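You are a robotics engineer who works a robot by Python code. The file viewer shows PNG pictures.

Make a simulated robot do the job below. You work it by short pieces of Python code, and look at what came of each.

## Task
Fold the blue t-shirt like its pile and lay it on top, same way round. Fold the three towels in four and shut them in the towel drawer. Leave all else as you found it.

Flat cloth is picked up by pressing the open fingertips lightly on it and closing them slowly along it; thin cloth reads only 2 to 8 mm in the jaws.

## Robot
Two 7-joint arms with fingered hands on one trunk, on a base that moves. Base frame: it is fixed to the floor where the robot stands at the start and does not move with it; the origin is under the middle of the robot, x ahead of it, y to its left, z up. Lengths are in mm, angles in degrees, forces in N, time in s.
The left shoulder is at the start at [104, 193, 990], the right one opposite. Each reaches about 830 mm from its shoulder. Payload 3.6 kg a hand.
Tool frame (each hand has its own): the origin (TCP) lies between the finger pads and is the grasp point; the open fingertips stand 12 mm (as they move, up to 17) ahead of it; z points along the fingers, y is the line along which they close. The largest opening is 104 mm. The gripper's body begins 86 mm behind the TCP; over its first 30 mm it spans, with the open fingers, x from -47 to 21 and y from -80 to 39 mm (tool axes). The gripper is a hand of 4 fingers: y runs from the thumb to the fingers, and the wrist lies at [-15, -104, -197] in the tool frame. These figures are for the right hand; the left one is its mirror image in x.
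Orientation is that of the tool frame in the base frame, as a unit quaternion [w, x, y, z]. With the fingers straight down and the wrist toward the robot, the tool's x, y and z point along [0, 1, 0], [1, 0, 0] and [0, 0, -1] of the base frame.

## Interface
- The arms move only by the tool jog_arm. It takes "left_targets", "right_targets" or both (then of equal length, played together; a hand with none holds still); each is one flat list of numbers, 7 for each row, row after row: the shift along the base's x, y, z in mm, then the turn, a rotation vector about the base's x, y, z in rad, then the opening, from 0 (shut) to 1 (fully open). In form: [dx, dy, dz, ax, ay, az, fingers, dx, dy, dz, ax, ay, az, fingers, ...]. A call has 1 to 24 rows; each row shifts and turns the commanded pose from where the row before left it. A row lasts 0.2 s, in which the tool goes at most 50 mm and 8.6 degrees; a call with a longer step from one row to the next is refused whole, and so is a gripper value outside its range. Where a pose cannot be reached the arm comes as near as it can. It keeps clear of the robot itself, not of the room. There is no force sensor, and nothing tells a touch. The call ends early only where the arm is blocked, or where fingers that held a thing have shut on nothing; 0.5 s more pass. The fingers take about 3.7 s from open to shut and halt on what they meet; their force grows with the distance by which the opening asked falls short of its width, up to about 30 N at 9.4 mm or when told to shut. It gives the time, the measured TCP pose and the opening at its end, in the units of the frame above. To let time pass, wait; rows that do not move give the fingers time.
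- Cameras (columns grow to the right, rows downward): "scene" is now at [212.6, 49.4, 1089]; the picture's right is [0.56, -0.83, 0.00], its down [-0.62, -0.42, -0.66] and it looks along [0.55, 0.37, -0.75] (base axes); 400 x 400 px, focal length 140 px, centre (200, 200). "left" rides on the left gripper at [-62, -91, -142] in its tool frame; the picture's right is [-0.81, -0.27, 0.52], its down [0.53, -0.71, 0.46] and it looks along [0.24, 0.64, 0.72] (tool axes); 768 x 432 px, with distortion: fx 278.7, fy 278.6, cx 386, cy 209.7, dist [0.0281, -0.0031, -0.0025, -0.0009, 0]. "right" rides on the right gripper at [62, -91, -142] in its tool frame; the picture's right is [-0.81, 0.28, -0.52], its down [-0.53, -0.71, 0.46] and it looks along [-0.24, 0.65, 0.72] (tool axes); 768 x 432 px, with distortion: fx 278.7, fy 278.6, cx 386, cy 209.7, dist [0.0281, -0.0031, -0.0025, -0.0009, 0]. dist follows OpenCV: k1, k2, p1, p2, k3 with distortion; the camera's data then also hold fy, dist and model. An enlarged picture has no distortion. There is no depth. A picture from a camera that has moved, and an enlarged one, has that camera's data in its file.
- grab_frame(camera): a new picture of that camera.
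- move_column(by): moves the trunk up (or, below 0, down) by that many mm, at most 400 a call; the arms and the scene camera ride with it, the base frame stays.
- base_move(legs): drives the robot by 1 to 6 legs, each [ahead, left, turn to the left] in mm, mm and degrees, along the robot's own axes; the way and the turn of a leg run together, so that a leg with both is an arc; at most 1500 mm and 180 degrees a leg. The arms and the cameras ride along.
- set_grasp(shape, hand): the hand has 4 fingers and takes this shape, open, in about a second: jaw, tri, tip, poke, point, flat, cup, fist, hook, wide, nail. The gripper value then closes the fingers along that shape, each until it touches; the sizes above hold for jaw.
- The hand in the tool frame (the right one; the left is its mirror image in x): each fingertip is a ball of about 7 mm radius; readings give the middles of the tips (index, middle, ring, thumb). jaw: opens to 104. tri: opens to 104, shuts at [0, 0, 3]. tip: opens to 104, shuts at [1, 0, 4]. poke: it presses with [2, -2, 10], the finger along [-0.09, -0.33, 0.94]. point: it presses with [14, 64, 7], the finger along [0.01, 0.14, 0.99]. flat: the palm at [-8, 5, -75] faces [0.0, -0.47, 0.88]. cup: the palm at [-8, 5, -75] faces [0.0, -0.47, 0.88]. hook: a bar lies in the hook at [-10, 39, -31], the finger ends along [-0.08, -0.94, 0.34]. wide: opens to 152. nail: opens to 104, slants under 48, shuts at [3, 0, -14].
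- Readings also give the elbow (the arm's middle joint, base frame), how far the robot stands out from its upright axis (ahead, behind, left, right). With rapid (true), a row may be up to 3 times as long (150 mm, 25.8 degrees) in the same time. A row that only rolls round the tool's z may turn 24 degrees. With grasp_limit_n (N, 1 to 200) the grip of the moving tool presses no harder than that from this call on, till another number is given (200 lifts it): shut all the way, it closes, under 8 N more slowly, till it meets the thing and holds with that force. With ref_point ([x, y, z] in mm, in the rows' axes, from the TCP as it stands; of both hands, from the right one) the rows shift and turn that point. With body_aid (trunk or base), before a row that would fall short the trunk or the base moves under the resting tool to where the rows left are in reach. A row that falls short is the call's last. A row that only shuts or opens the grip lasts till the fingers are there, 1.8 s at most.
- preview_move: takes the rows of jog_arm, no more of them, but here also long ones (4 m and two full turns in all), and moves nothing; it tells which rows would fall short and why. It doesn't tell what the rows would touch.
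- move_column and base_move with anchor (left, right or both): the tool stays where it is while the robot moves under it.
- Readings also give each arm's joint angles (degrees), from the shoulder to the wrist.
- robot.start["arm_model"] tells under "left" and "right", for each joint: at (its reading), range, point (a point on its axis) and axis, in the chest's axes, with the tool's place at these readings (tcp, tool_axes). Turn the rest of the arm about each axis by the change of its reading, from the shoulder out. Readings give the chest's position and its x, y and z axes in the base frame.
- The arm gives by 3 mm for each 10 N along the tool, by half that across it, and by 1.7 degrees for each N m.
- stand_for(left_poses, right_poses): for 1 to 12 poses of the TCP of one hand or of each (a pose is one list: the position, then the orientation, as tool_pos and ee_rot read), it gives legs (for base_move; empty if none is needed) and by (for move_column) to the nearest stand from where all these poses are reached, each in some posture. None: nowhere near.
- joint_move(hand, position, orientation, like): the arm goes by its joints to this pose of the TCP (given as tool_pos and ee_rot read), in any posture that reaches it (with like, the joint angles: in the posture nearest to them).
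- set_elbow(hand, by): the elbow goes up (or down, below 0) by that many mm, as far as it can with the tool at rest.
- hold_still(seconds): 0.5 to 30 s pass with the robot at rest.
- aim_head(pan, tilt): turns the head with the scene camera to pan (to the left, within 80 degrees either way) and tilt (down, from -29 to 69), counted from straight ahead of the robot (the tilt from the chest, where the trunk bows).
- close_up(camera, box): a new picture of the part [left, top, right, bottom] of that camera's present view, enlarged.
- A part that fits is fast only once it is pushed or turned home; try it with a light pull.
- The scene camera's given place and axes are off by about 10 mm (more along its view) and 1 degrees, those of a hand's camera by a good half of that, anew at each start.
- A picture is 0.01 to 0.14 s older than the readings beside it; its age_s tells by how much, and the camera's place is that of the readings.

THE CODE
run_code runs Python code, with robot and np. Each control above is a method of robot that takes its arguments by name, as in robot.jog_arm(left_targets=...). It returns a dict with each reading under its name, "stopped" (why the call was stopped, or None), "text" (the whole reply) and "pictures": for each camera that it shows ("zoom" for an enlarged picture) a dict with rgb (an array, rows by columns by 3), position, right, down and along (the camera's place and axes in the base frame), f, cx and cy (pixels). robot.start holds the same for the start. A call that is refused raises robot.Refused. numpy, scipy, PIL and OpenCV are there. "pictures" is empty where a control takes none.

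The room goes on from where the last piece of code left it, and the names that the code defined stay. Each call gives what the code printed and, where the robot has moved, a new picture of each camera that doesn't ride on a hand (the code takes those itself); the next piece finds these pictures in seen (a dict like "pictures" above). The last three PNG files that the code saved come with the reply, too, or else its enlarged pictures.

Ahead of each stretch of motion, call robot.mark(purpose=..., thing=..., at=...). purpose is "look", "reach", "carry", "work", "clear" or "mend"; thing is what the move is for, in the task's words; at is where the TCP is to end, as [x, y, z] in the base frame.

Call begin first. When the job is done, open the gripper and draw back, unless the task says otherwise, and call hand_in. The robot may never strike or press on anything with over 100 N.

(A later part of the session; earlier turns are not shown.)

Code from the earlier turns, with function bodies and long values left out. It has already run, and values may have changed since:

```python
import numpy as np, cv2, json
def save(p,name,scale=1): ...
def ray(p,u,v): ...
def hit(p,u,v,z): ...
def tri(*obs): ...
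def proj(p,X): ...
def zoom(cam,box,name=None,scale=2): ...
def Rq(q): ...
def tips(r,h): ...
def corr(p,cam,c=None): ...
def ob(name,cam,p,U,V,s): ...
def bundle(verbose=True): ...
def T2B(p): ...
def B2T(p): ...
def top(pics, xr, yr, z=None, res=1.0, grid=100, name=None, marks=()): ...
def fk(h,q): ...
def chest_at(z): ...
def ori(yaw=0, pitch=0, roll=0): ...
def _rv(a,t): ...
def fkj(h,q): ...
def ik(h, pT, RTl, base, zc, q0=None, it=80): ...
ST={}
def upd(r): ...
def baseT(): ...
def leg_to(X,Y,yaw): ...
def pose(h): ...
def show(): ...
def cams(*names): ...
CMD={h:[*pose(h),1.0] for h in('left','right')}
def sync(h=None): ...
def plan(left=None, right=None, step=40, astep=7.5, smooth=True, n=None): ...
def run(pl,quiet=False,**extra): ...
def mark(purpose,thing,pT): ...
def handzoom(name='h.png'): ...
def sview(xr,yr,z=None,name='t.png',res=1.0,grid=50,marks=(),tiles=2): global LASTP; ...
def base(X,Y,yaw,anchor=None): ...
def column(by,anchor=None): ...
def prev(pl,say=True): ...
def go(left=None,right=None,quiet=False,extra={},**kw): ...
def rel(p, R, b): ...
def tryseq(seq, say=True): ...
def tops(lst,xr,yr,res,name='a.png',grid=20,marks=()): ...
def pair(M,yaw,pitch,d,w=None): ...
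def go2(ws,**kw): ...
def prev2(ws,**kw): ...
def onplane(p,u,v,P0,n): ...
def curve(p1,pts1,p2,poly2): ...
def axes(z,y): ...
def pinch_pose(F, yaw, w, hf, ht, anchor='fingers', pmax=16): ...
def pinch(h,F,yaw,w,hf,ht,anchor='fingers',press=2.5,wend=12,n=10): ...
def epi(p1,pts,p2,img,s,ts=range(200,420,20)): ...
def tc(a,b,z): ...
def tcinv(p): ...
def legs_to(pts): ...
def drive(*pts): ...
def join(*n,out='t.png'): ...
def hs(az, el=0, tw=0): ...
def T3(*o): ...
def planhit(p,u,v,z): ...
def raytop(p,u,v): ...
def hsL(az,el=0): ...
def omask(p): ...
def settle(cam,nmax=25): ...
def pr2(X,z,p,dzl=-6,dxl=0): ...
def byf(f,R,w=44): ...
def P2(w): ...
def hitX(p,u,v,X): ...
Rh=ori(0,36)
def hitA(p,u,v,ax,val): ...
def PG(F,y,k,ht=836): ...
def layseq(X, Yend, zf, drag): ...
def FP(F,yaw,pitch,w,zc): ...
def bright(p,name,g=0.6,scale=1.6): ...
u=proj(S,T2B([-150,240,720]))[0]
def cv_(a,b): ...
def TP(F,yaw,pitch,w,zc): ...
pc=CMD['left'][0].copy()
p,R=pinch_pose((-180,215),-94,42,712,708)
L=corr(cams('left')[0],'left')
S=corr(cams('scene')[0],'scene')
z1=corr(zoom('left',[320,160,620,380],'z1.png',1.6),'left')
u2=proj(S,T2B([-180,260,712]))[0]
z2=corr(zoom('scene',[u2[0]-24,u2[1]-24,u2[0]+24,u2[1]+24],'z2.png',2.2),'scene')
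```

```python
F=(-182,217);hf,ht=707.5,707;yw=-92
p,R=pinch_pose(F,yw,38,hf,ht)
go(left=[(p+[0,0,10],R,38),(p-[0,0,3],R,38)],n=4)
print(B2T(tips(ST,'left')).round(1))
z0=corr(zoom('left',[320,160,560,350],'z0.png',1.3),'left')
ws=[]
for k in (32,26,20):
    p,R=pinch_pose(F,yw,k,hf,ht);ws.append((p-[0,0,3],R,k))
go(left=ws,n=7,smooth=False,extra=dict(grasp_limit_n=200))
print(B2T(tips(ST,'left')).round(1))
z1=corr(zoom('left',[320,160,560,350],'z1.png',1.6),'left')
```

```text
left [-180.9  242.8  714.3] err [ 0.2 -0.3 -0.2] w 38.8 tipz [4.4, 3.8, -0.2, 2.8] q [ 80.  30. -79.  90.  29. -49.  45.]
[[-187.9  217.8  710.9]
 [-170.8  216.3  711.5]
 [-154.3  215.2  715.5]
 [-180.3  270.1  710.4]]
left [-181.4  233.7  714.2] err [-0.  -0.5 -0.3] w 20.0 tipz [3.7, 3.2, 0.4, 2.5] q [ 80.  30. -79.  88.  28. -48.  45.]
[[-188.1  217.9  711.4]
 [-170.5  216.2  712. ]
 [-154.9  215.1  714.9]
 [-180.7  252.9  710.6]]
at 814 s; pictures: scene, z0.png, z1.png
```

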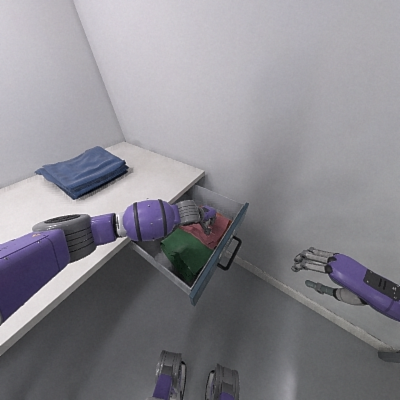

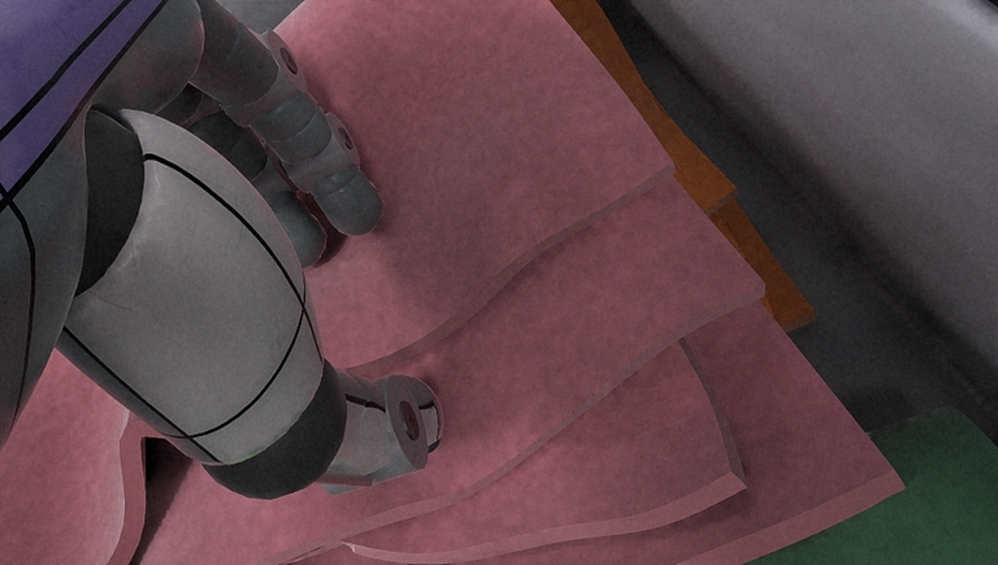

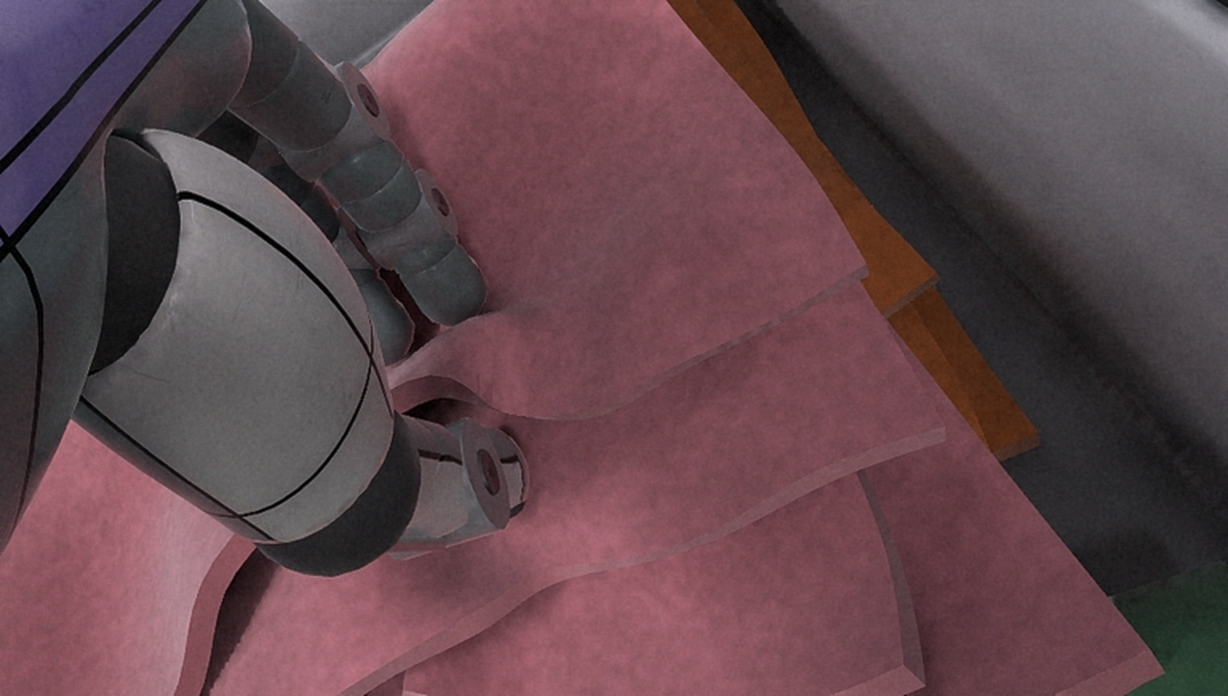

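```python
p,R=pinch_pose(F,yw,12,hf,ht+2)
go(left=[(p-[0,0,2.5],R,12)],n=3,quiet=True)
go(left=[(None,None,0)],n=3)
z0=corr(zoom('left',[320,160,560,350],'z0.png',1.2),'left')
p0=CMD['left'][0].copy()
go(left=[(p0+[0,5,12],None,0),(p0+[1,28,32],ori(-92,0),0)],n=6)
print(B2T(tips(ST,'left')).round(1))
z1=corr(zoom('left',[260,100,680,420],'z1.png',1.6),'left')
z2=corr(zoom('scene',[u2[0]-34,u2[1]-34,u2[0]+34,u2[1]+34],'z2.png',2.2),'scene')
```

```text
left [-182.   230.   715.9] err [-0.5  0.  -0.1] w 3.5 tipz [4.2, 2.6, 1.5, 2.5] q [ 82.  28. -79.  86.  33. -50.  42.]
left [-180.7  257.3  747.6] err [-0.1 -0.7 -0.4] w 2.5 tipz [3.8, 4.2, 0.2, 1.9] q [ 84.  34. -79.  97.  33. -55.  46.]
[[-185.9  247.8  743.9]
 [-171.1  248.3  743.4]
 [-152.7  252.5  747.4]
 [-180.1  263.6  745.7]]
at 819 s; pictures: scene, z0.png, z1.png, z2.png
```

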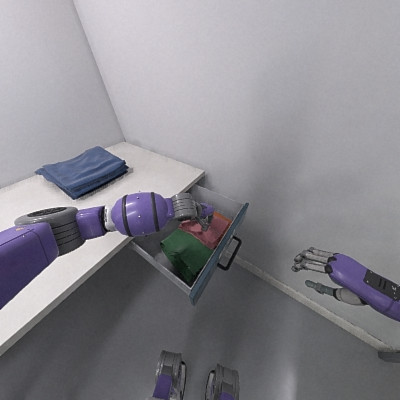

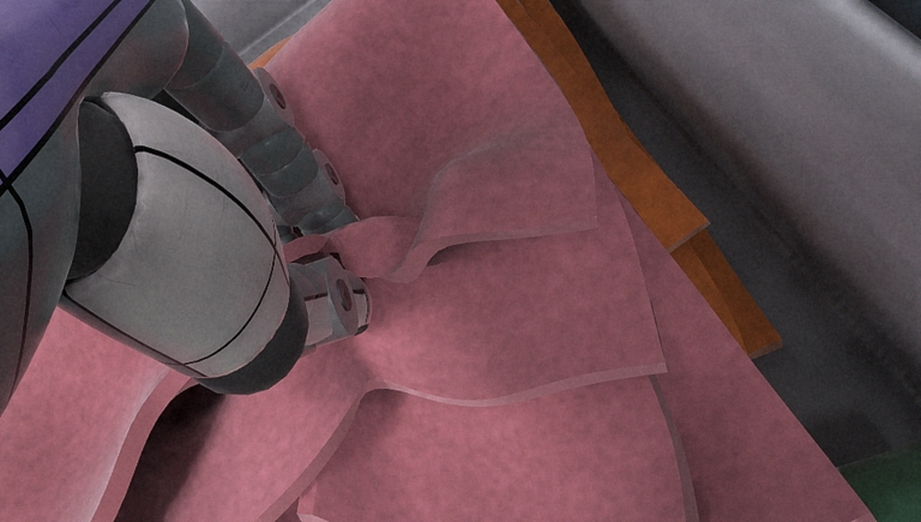

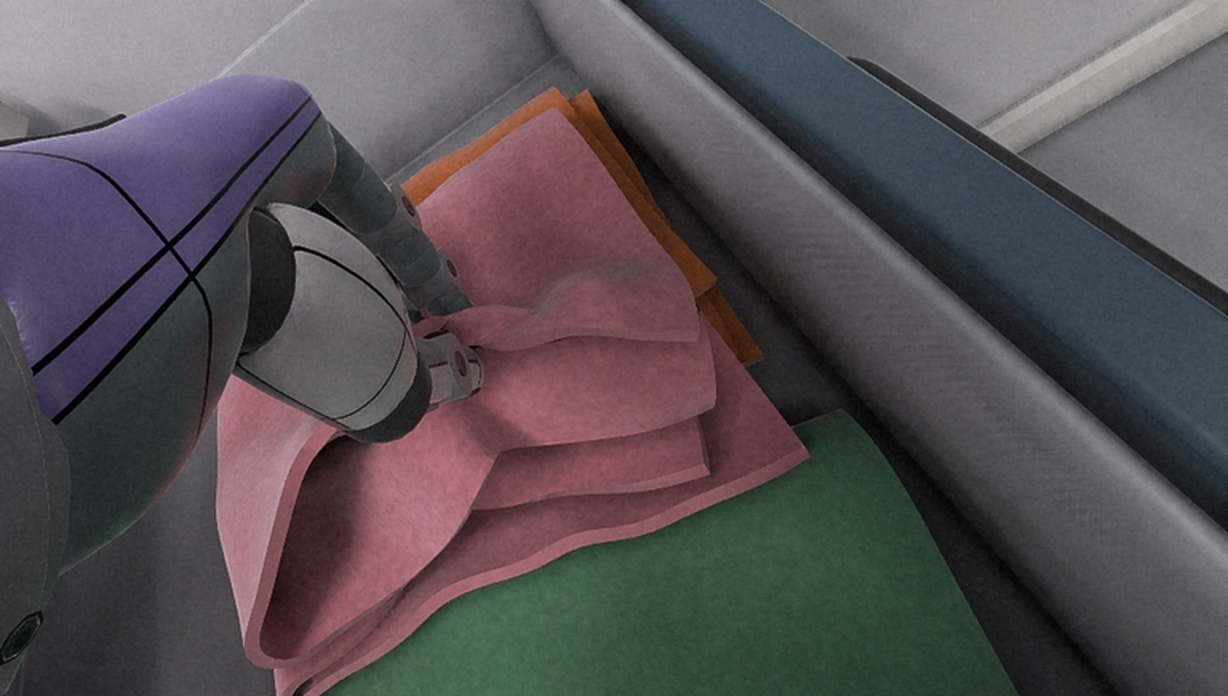

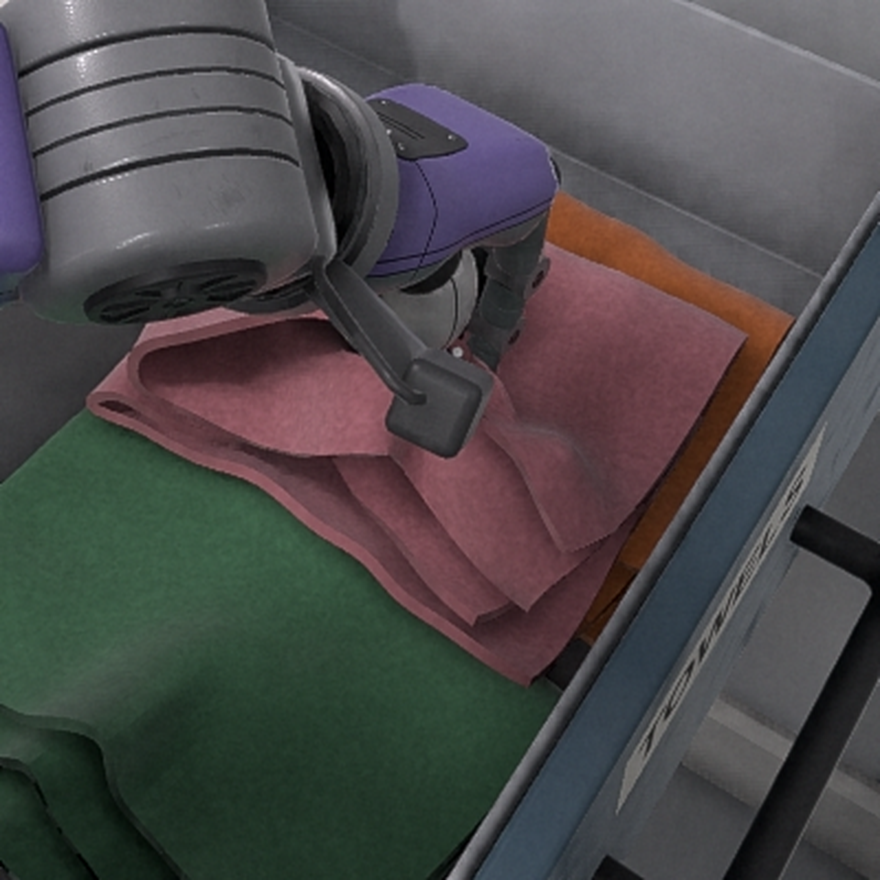

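```python
for k,(a,b) in {'top':((697,341),(568,553)),'2nd':((714,406),(528,609)),'3rd':((709,474),(477,622)),'bottom':((809,456),(528,686)),'fold':((553,107),(747,333))}.items(): print(k,T3((z1,a[0],a[1],1.6),(z2,b[0],b[1],2.2)))
print(hitA(z2,88/2.2,402/2.2,2,698),hitA(z1,258/1.6,662/1.6,2,712))
```

```text
top (array([-242.,  281.,  728.]), [0.0, 0.0])
2nd (array([-236.,  290.,  699.]), [1.0, 1.0])
3rd (array([-224.,  306.,  703.]), [0.1, 0.1])
bottom (array([-249.,  313.,  698.]), [0.8, 0.8])
fold (array([-250.,  165.,  720.]), [0.5, 0.5])
[-61. 310. 698.] [-64. 295. 712.]
at 819 s; pictures: none, as the robot has not moved
```

```python
p1=CMD['left'][0].copy()
go(left=[(p1+[0,13,-10],None,0),(p1+[-1,18,-27],None,0)],n=5)
print(B2T(tips(ST,'left')).round(1))
z0=corr(zoom('left',[260,100,680,420],'z0.png',1.3),'left')
F=(-183,266)
ws=[]
for k,ht_ in ((14,712),(30,716),(48,719)):
    p,R=pinch_pose(F,yw,k,707,ht_);ws.append((p,R,k))
go(left=ws,n=10,smooth=False)
print(B2T(tips(ST,'left')).round(1))
z1=corr(zoom('left',[260,100,680,420],'z1.png',1.6),'left')
z2=corr(zoom('scene',[u2[0]-34,u2[1]-34,u2[0]+34,u2[1]+34],'z2.png',2.2),'scene')
```

```text
left [-181.7  275.5  721. ] err [-0.1 -0.5 -0. ] w 2.5 tipz [3.8, 4.2, 0.2, 1.9] q [ 80.  35. -80.  98.  29. -53.  47.]
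[[-186.8  265.9  717.3]
 [-172.1  266.4  716.8]
 [-153.6  270.6  720.8]
 [-181.1  281.7  719.1]]
left [-182.4  295.6  722.5] err [-0.4 -0.2 -0.7] w 47.0 tipz [3.6, 3.4, 0.3, 3.0] q [ 83.  34. -80.  97.  40. -61.  43.]
[[-189.2  265.7  713.8]
 [-171.6  265.   714. ]
 [-155.   264.6  717.1]
 [-180.8  327.1  724.7]]
at 823 s; pictures: scene, z0.png, z1.png, z2.png
```

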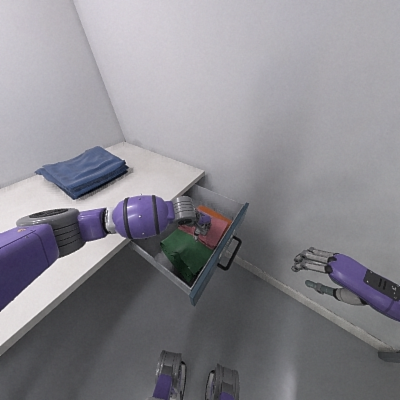

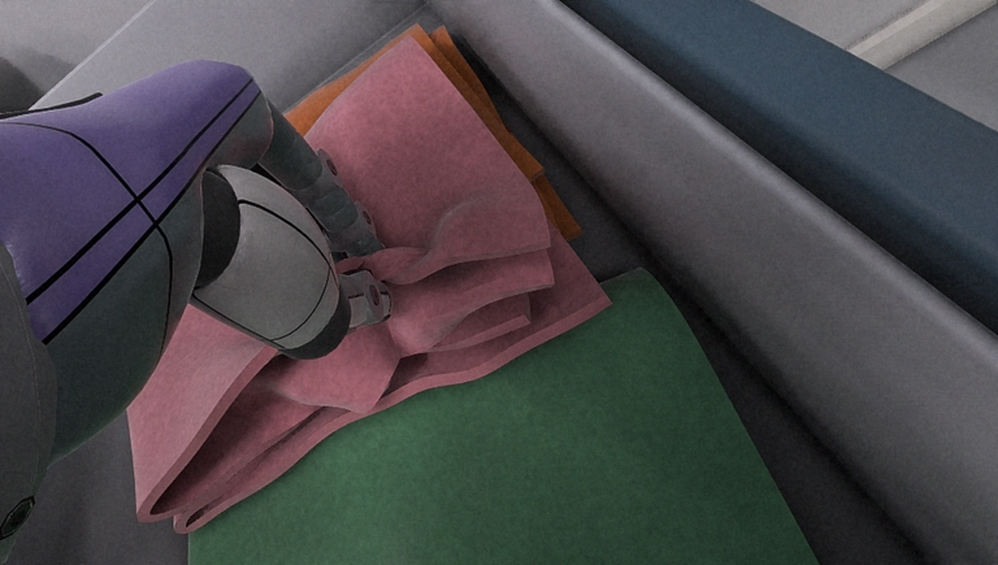

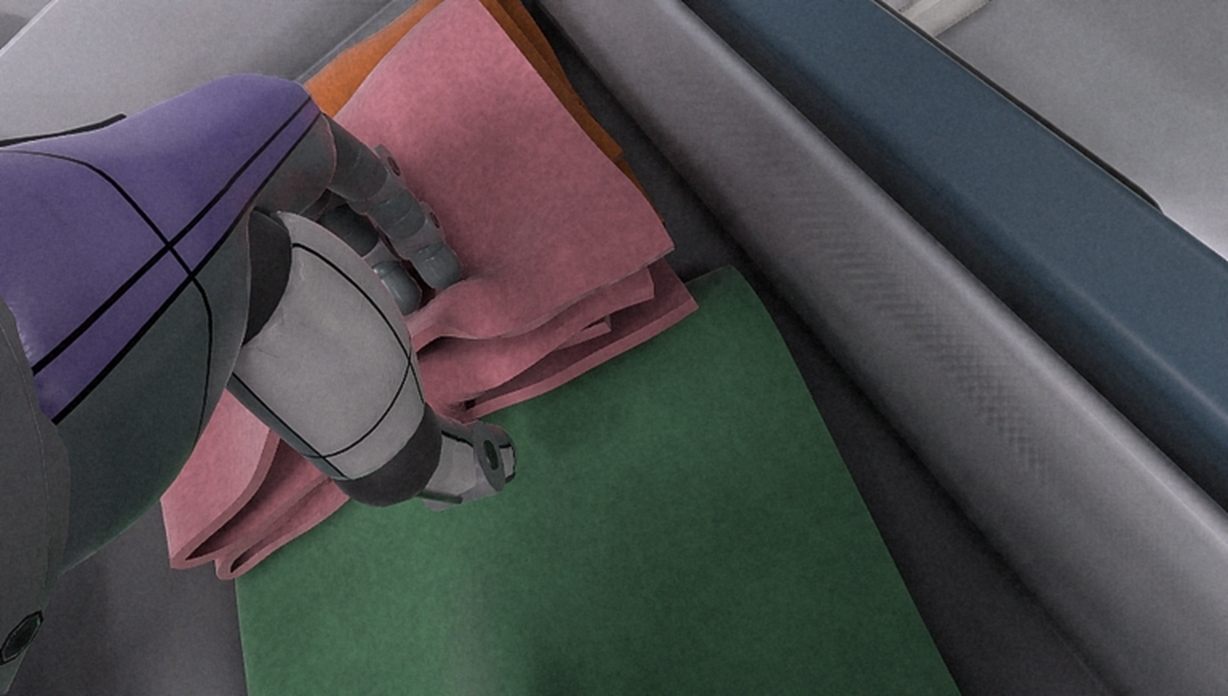

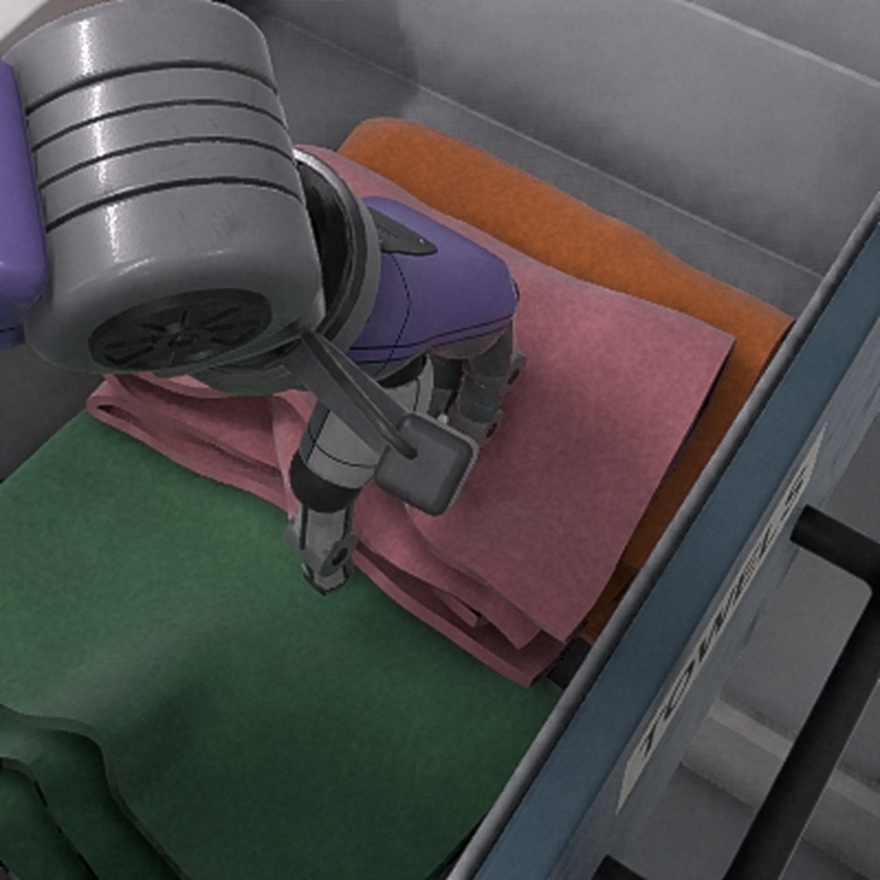

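```python
pc=CMD['left'][0].copy()
mark('clear','pink towel',[-130,470,900])
go(left=[(pc+[0,0,30],None,52),([-165,350,810],ori(-91,-6),56),([-130,470,900],ori(-90,-4),60)],step=36)
L=corr(cams('left')[0],'left');S=corr(cams('scene')[0],'scene')
u=proj(L,T2B([-150,280,705]))[0]
z1=corr(zoom('left',[u[0]-115,u[1]-75,u[0]+125,u[1]+95]),'left');bright(z1,'z1.png',0.8,1.7)
u=proj(S,T2B([-150,300,705]))[0]
z2=corr(zoom('scene',[u[0]-45,u[1]-45,u[0]+45,u[1]+45]),'scene');bright(z2,'z2.png',0.8,2.4)
sview((-300,-20),(80,500),z=705,res=0.42,grid=20);
```

```text
8 rows left hand would fall short: row 8 (row 8: joint 4 at its end (1 is at the shoulder); short by 24.0 mm and 1.0 degrees; the last pose is in reach with the trunk moved by 50.0 mm; with body_aid the robot looks for a place from which the rows are in reach)
Traceback (most recent call last):
  File "code288", line 3, in <module>
    go(left=[(pc+[0,0,30],None,52),([-165,350,810],ori(-91,-6),56),([-130,470,900],ori(-90,-4),60)],step=36)
    ~~^^^^^^^^^^^^^^^^^^^^^^^^^^^^^^^^^^^^^^^^^^^^^^^^^^^^^^^^^^^^^^^^^^^^^^^^^^^^^^^^^^^^^^^^^^^^^^^^^^^^^^
  File "code31", line 14, in go
    if not prev(pl,False): raise RuntimeError('preview not clean; nothing moved')
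                           ^^^^^^^^^^^^^^^^^^^^^^^^^^^^^^^^^^^^^^^^^^^^^^^^^^^^^^
RuntimeError: preview not clean; nothing moved
at 823 s; pictures: scene
```

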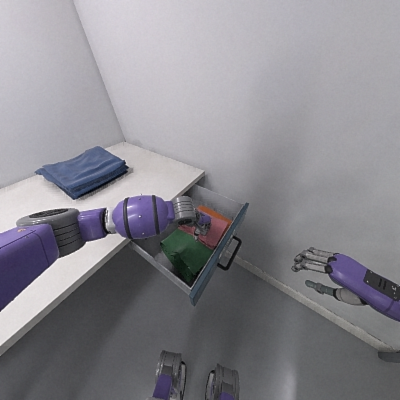

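```python
mark('clear','pink towel',[-115,420,900])
go(left=[(pc+[0,0,30],None,52),([-160,340,810],ori(-91,-6),56),([-115,420,900],ori(-90,-6),60)],step=36)
L=corr(cams('left')[0],'left');S=corr(cams('scene')[0],'scene')
u=proj(L,T2B([-150,280,705]))[0]
z1=corr(zoom('left',[u[0]-115,u[1]-75,u[0]+135,u[1]+110]),'left');bright(z1,'z1.png',0.8,1.7)
u=proj(S,T2B([-150,300,705]))[0]
z2=corr(zoom('scene',[u[0]-45,u[1]-45,u[0]+45,u[1]+45]),'scene');bright(z2,'z2.png',0.8,2.4)
sview((-300,-20),(80,500),z=705,res=0.42,grid=20);
```

```text
left [-115.2  420.3  899.4] err [-0.2  0.3 -0.6] w 59.0 tipz [4.0, 3.3, -0.7, 3.6] q [ 92.  66. -68. 136.  58. -72.  46.]
at 824 s; pictures: scene, z1.png, z2.png, t.png
```

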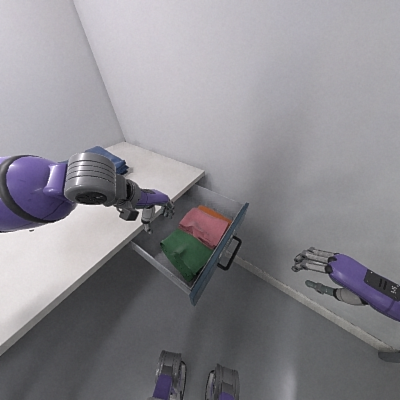

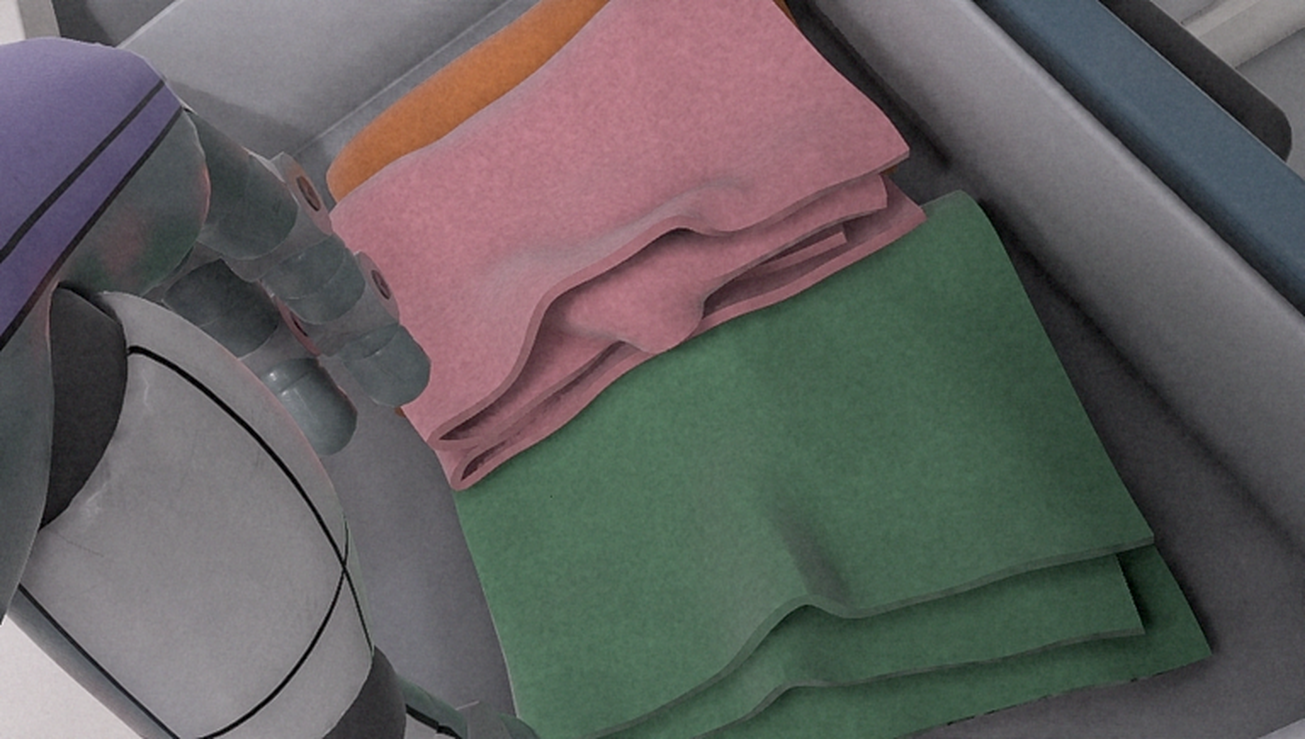

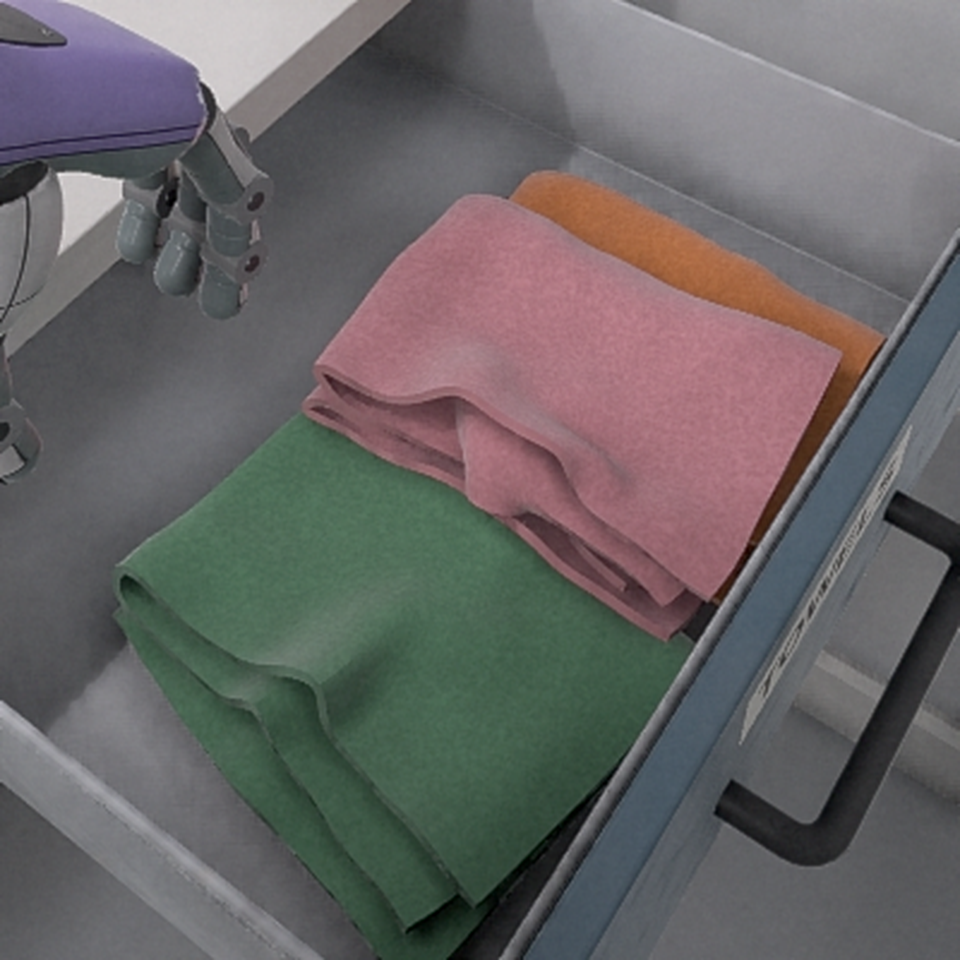

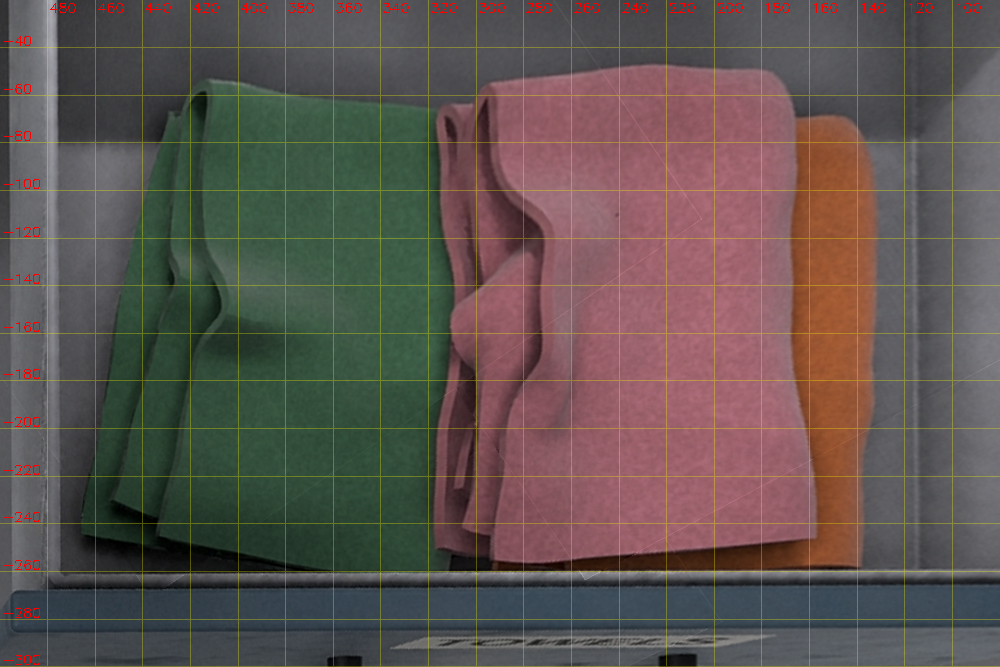

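```python
u=proj(S,T2B([-95,425,682]))[0]
z3=corr(zoom('scene',[u[0]-15,u[1]-15,u[0]+15,u[1]+15]),'scene');bright(z3,'z1.png',0.55,2.4)
u=proj(S,T2B([-200,440,682]))[0]
z4=corr(zoom('scene',[u[0]-15,u[1]-15,u[0]+15,u[1]+15]),'scene');bright(z4,'z2.png',0.5,2.4)
u=proj(L,T2B([-160,435,682]))[0];print(u)
z5=corr(zoom('left',[u[0]-90,u[1]-50,u[0]+90,u[1]+52]),'left');bright(z5,'z3.png',0.55,1.8)
```

```text
[511.95356203 299.3132085 ]
at 824 s; pictures: z1.png, z2.png, z3.png
```

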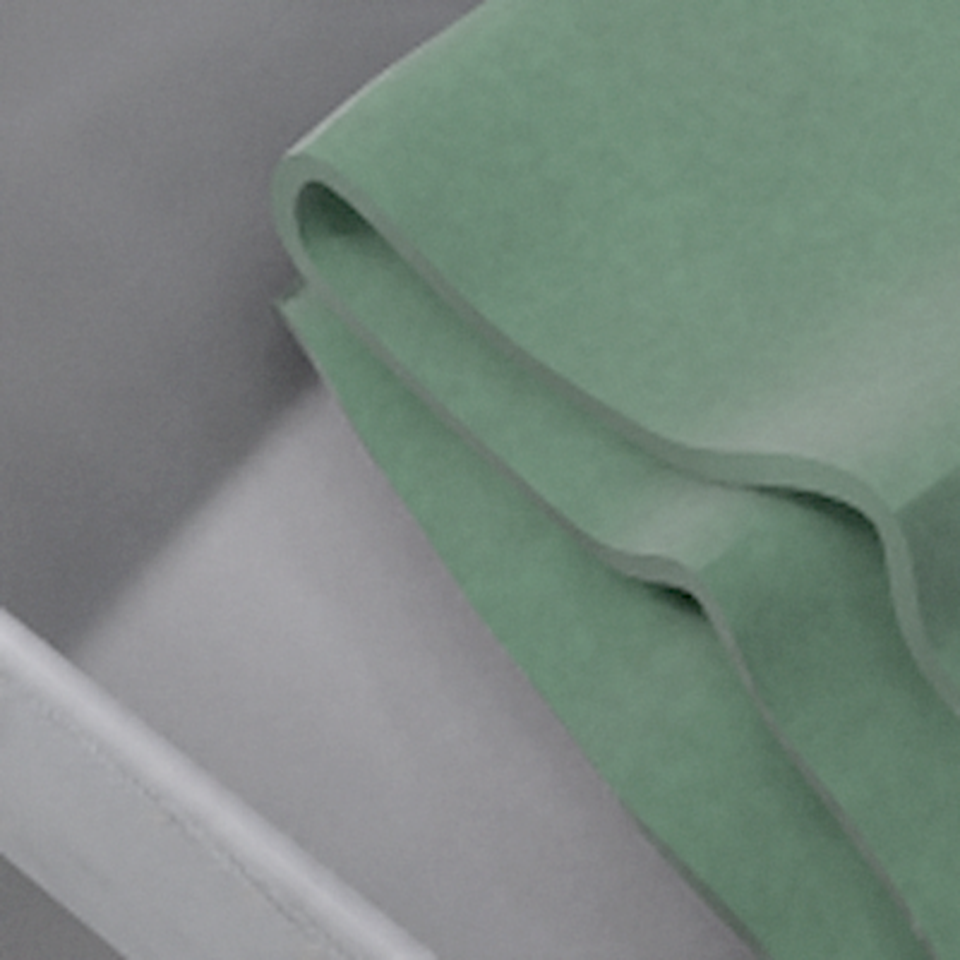

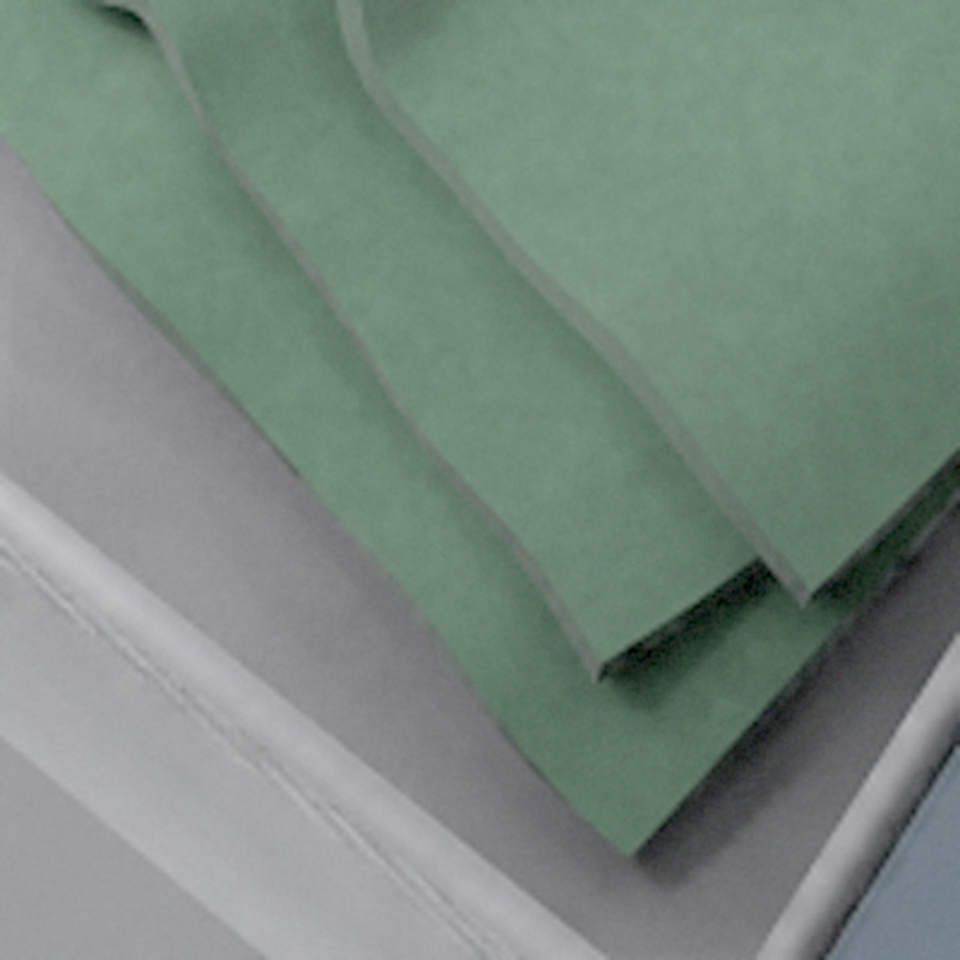

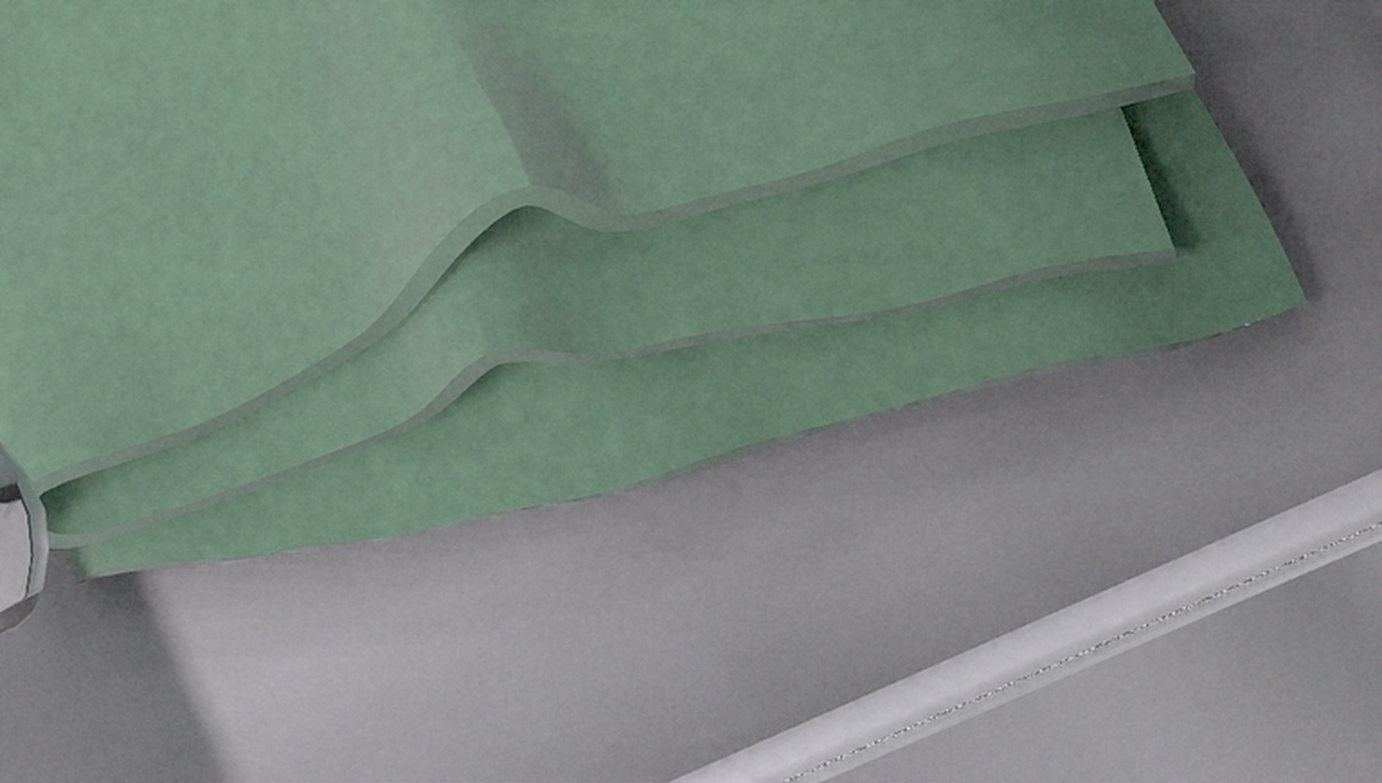

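```python
for nm,(a,b) in {'top':((1194,73),(803,592)),'2nd':((1172,249),(600,667)),'low':((1307,299),(635,856))}.items():
    print(nm,T3((z5,a[0],a[1],1.8),(z4,b[0],b[1],2.4)),[hitA(z4,b[0]/2.4,b[1]/2.4,2,z).tolist() for z in (676,682,688)])
print('far low',T3((z5,80,577,1.8),(z3,277,302,2.4)),'far loop',T3((z5,38,488,1.8),(z3,295,158,2.4)))
print(B2T(L['position']),B2T(S['position']))
Rr=corr(cams('right')[0],'right');print(B2T(Rr['position']))
```

```text
top (array([-242.,  430.,  695.]), [1.4, 1.4]) [[-238.0, 427.0, 676.0], [-239.0, 428.0, 682.0], [-240.0, 430.0, 688.0]]
2nd (array([-226.,  448.,  689.]), [1.2, 1.2]) [[-223.0, 447.0, 676.0], [-224.0, 448.0, 682.0], [-226.0, 449.0, 688.0]]
low (array([-238.,  459.,  675.]), [0.9, 0.9]) [[-238.0, 460.0, 676.0], [-240.0, 461.0, 682.0], [-241.0, 462.0, 688.0]]
far low (array([-55., 421., 681.]), [1.0, 1.0]) far loop (array([-71., 418., 734.]), [1.7, 1.7])
[-175.16120913  493.24114348 1058.12539742] [-360.89936412  559.48787214 1249.40408486]
[-626.3873313   422.55259695  962.03153323]
at 824 s; pictures: none, as the robot has not moved
```

```python
u=proj(S,T2B([-333,288,705]))[0]
z1=corr(zoom('scene',[u[0]-28,u[1]-28,u[0]+28,u[1]+28],'z1.png',2),'scene')
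u=proj(Rr,T2B([-333,288,705]))[0];print(u)
save(Rr,'z2.png',1.6)
u=proj(L,T2B([-333,288,705]))[0];print(u)
z3=corr(zoom('left',[u[0]-90,u[1]-60,u[0]+90,u[1]+60],'z3.png',1.4),'left')
b=tuple(baseT())
tryseq([(b,None,(p,Rh)) for p in ([-400,296,790],[-352,296,728],[-331,296,698],[-230,296,698],[-130,296,698],[-28,296,698],[-70,296,745],[-200,296,800])])
print(CMD['right'],Rh)
```

```text
[305.51707671 265.26133469]
[571.04484013 126.39214033]
every row is in reach
[array([-502.83139121,  326.1768263 ,  878.9       ]), array([[ 0.27883762,  0.8476234 ,  0.45142458],
       [ 0.96033585, -0.2471648 , -0.12909154],
       [ 0.00215525,  0.46951479, -0.88292198]]), 0.28846153846153844] [[ 0.          0.80901699  0.58778525]
 [ 1.          0.          0.        ]
 [ 0.          0.58778525 -0.80901699]]
at 824 s; pictures: scene, z1.png, z2.png, z3.png
```

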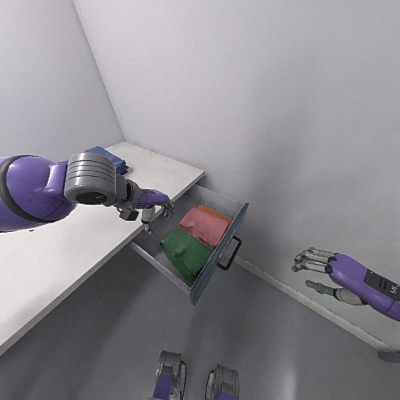

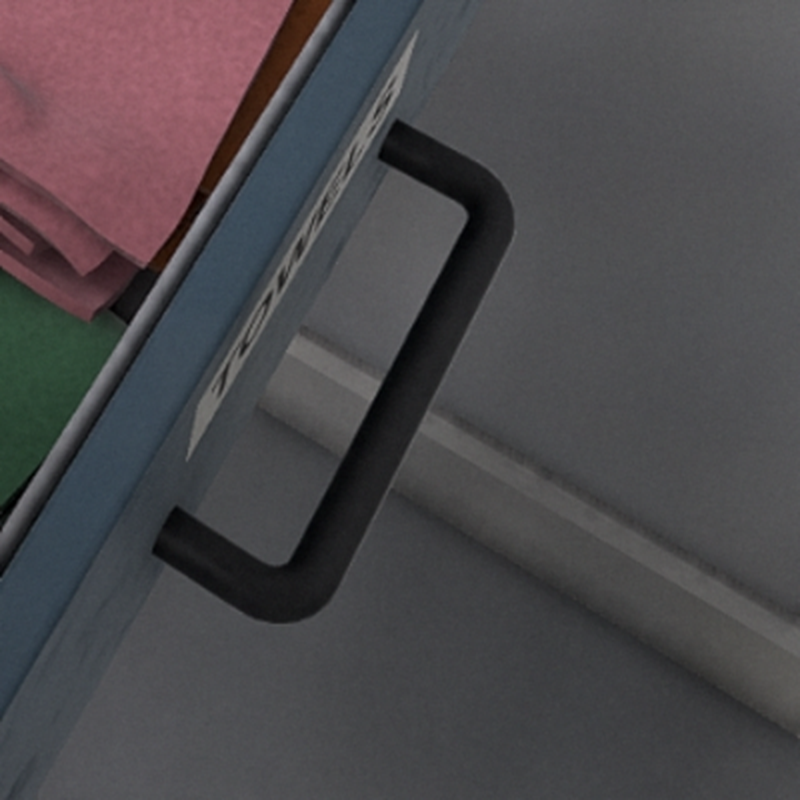

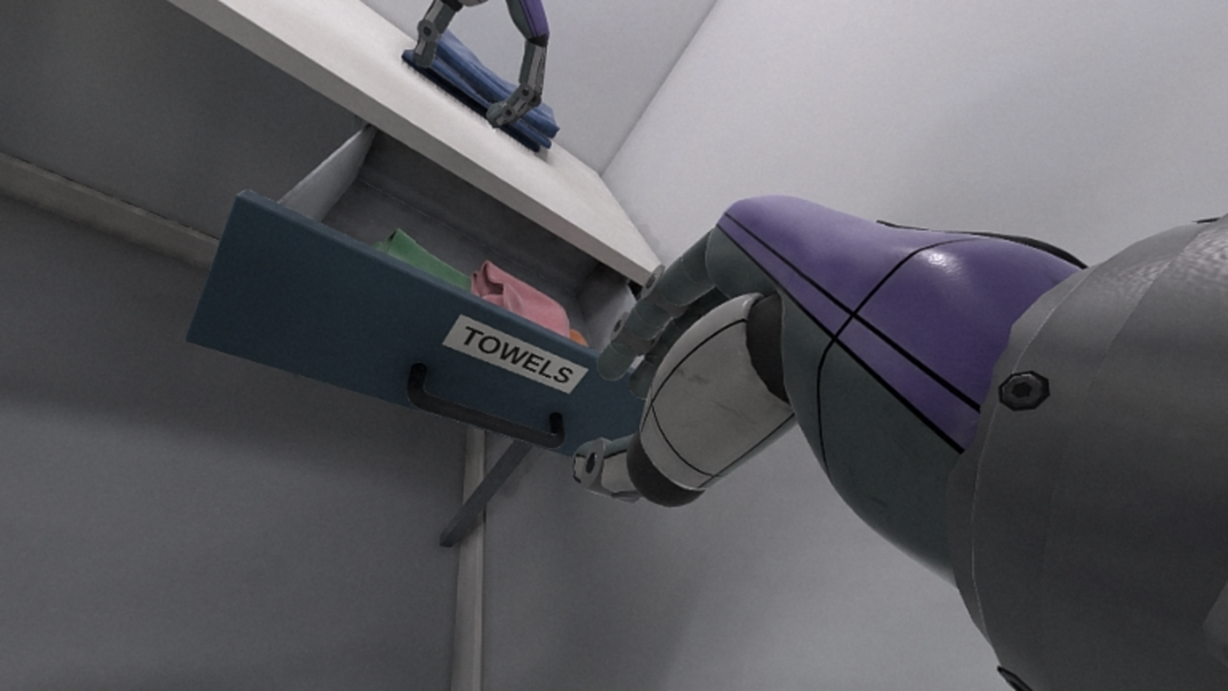

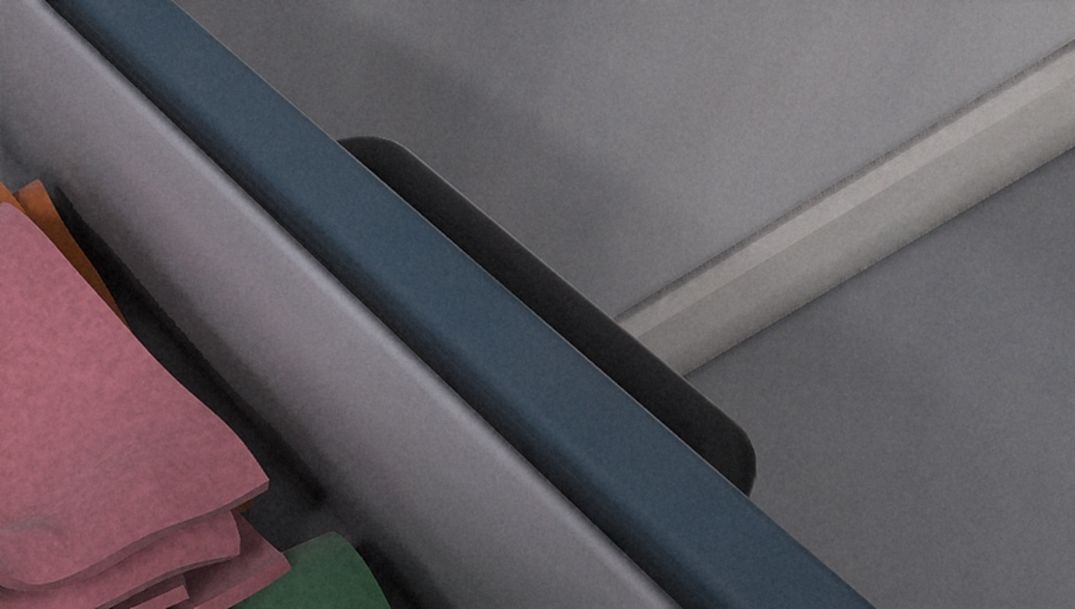

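```python
print('left post base',T3((z1,166,530,2),(Rr,418,370,1.6)),'right post base',T3((z1,391,140,2),(Rr,556,419,1.6)))
print('bar',curve(Rr,np.array([(450,410),(490,423),(530,436)])/1.6,z1,np.array([(305,590),(400,405),(492,220)])/2))
zr=corr(zoom('right',[220,125,400,235],'z2.png',1.5),'right')
u=proj(S,T2B([-150,280,720]))[0]
z4=corr(zoom('scene',[u[0]-30,u[1]-30,u[0]+30,u[1]+30],'z1.png',2),'scene')
```

```text
left post base (array([-297.,  355.,  707.]), [0.4, 0.4]) right post base (array([-297.,  215.,  706.]), [0.5, 0.5])
bar [[-334.  324.  708.]
 [-334.  288.  707.]
 [-333.  248.  707.]]
at 824 s; pictures: z2.png, z1.png
```

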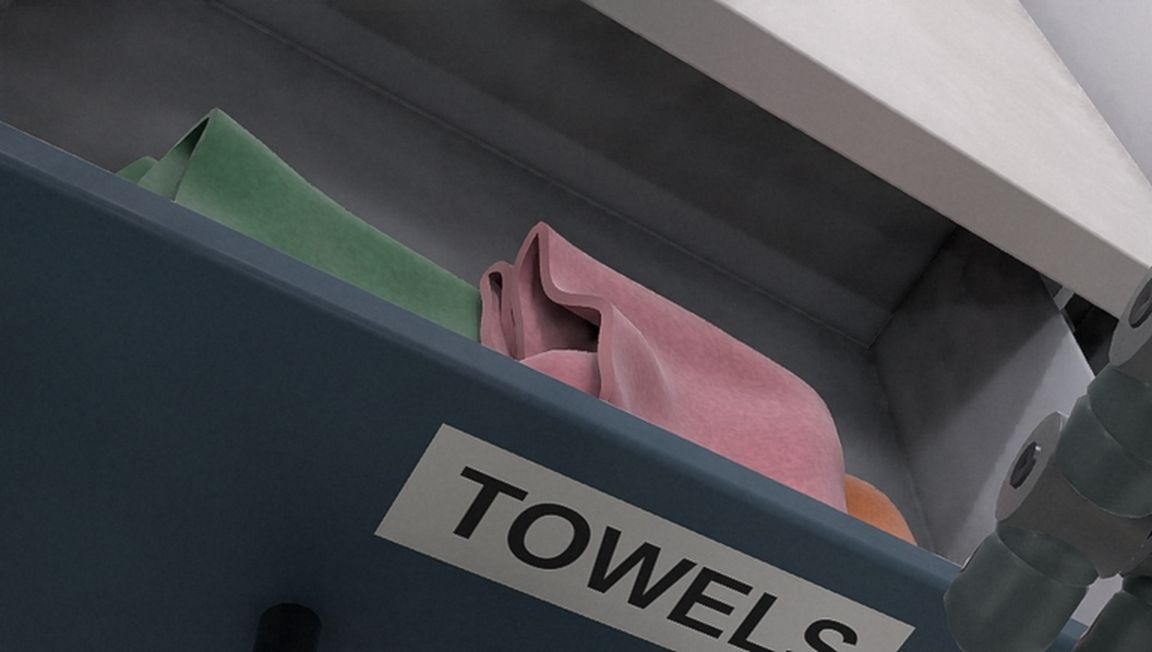

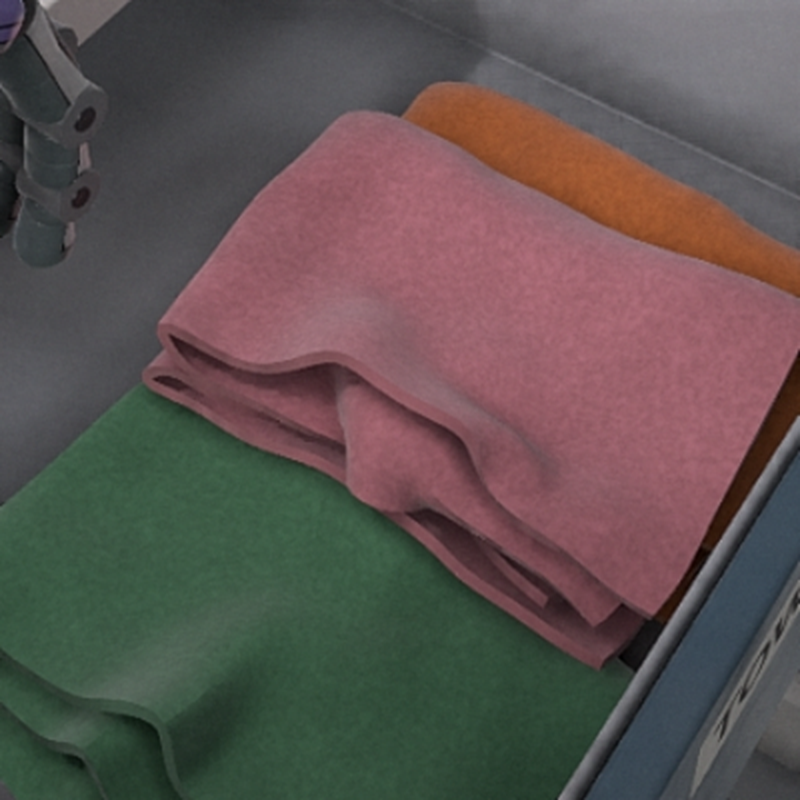

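```python
print('pink far loop',T3((zr,541,222,1.5),(z4,161,324,2)))
print('pink ridge',T3((zr,606,300,1.5),(z4,335,352,2)))
print('pink low loop',T3((zr,497,262,1.5),(z4,146,370,2)))
print('green far loop',hitA(zr,216/1.5,108/1.5,0,-55))
```

```text
pink far loop (array([-73., 308., 735.]), [0.5, 0.5])
pink ridge (array([-133.,  290.,  746.]), [0.4, 0.4])
pink low loop (array([-67., 313., 711.]), [1.2, 1.2])
green far loop [-55. 412. 711.]
at 824 s; pictures: none, as the robot has not moved
```

```python
pH=np.array([-331.6,294,703.5]);zt=Rh[:,2]
mark('reach','towel drawer',pH)
go(right=[([-430,305,820],ori(-6,33),28),(pH-zt*45,Rh,28),(pH-zt*14,Rh,28)],step=34,quiet=True)
go(right=[(pH,Rh,28)],n=2)
print(B2T(tips(ST,'right')).round(1))
zr=corr(zoom('right',[280,150,480,330],'z2.png',1.3),'right')
u=proj(S,T2B([-333,288,705]))[0]
z1=corr(zoom('scene',[u[0]-28,u[1]-28,u[0]+28,u[1]+28],'z1.png',2),'scene')
```

```text
right [-332.   293.8  703.8] err [-0.4 -0.2  0.3] w 27.8 tipz [3.8, 4.3, 0.7, 2.9] q [ 48.  48. -56.  90. -36.  28.  72.]
[[-313.2  299.1  712.7]
 [-312.2  282.6  712.8]
 [-314.5  266.7  715.5]
 [-347.6  294.2  688.9]]
at 827 s; pictures: scene, z2.png, z1.png
```

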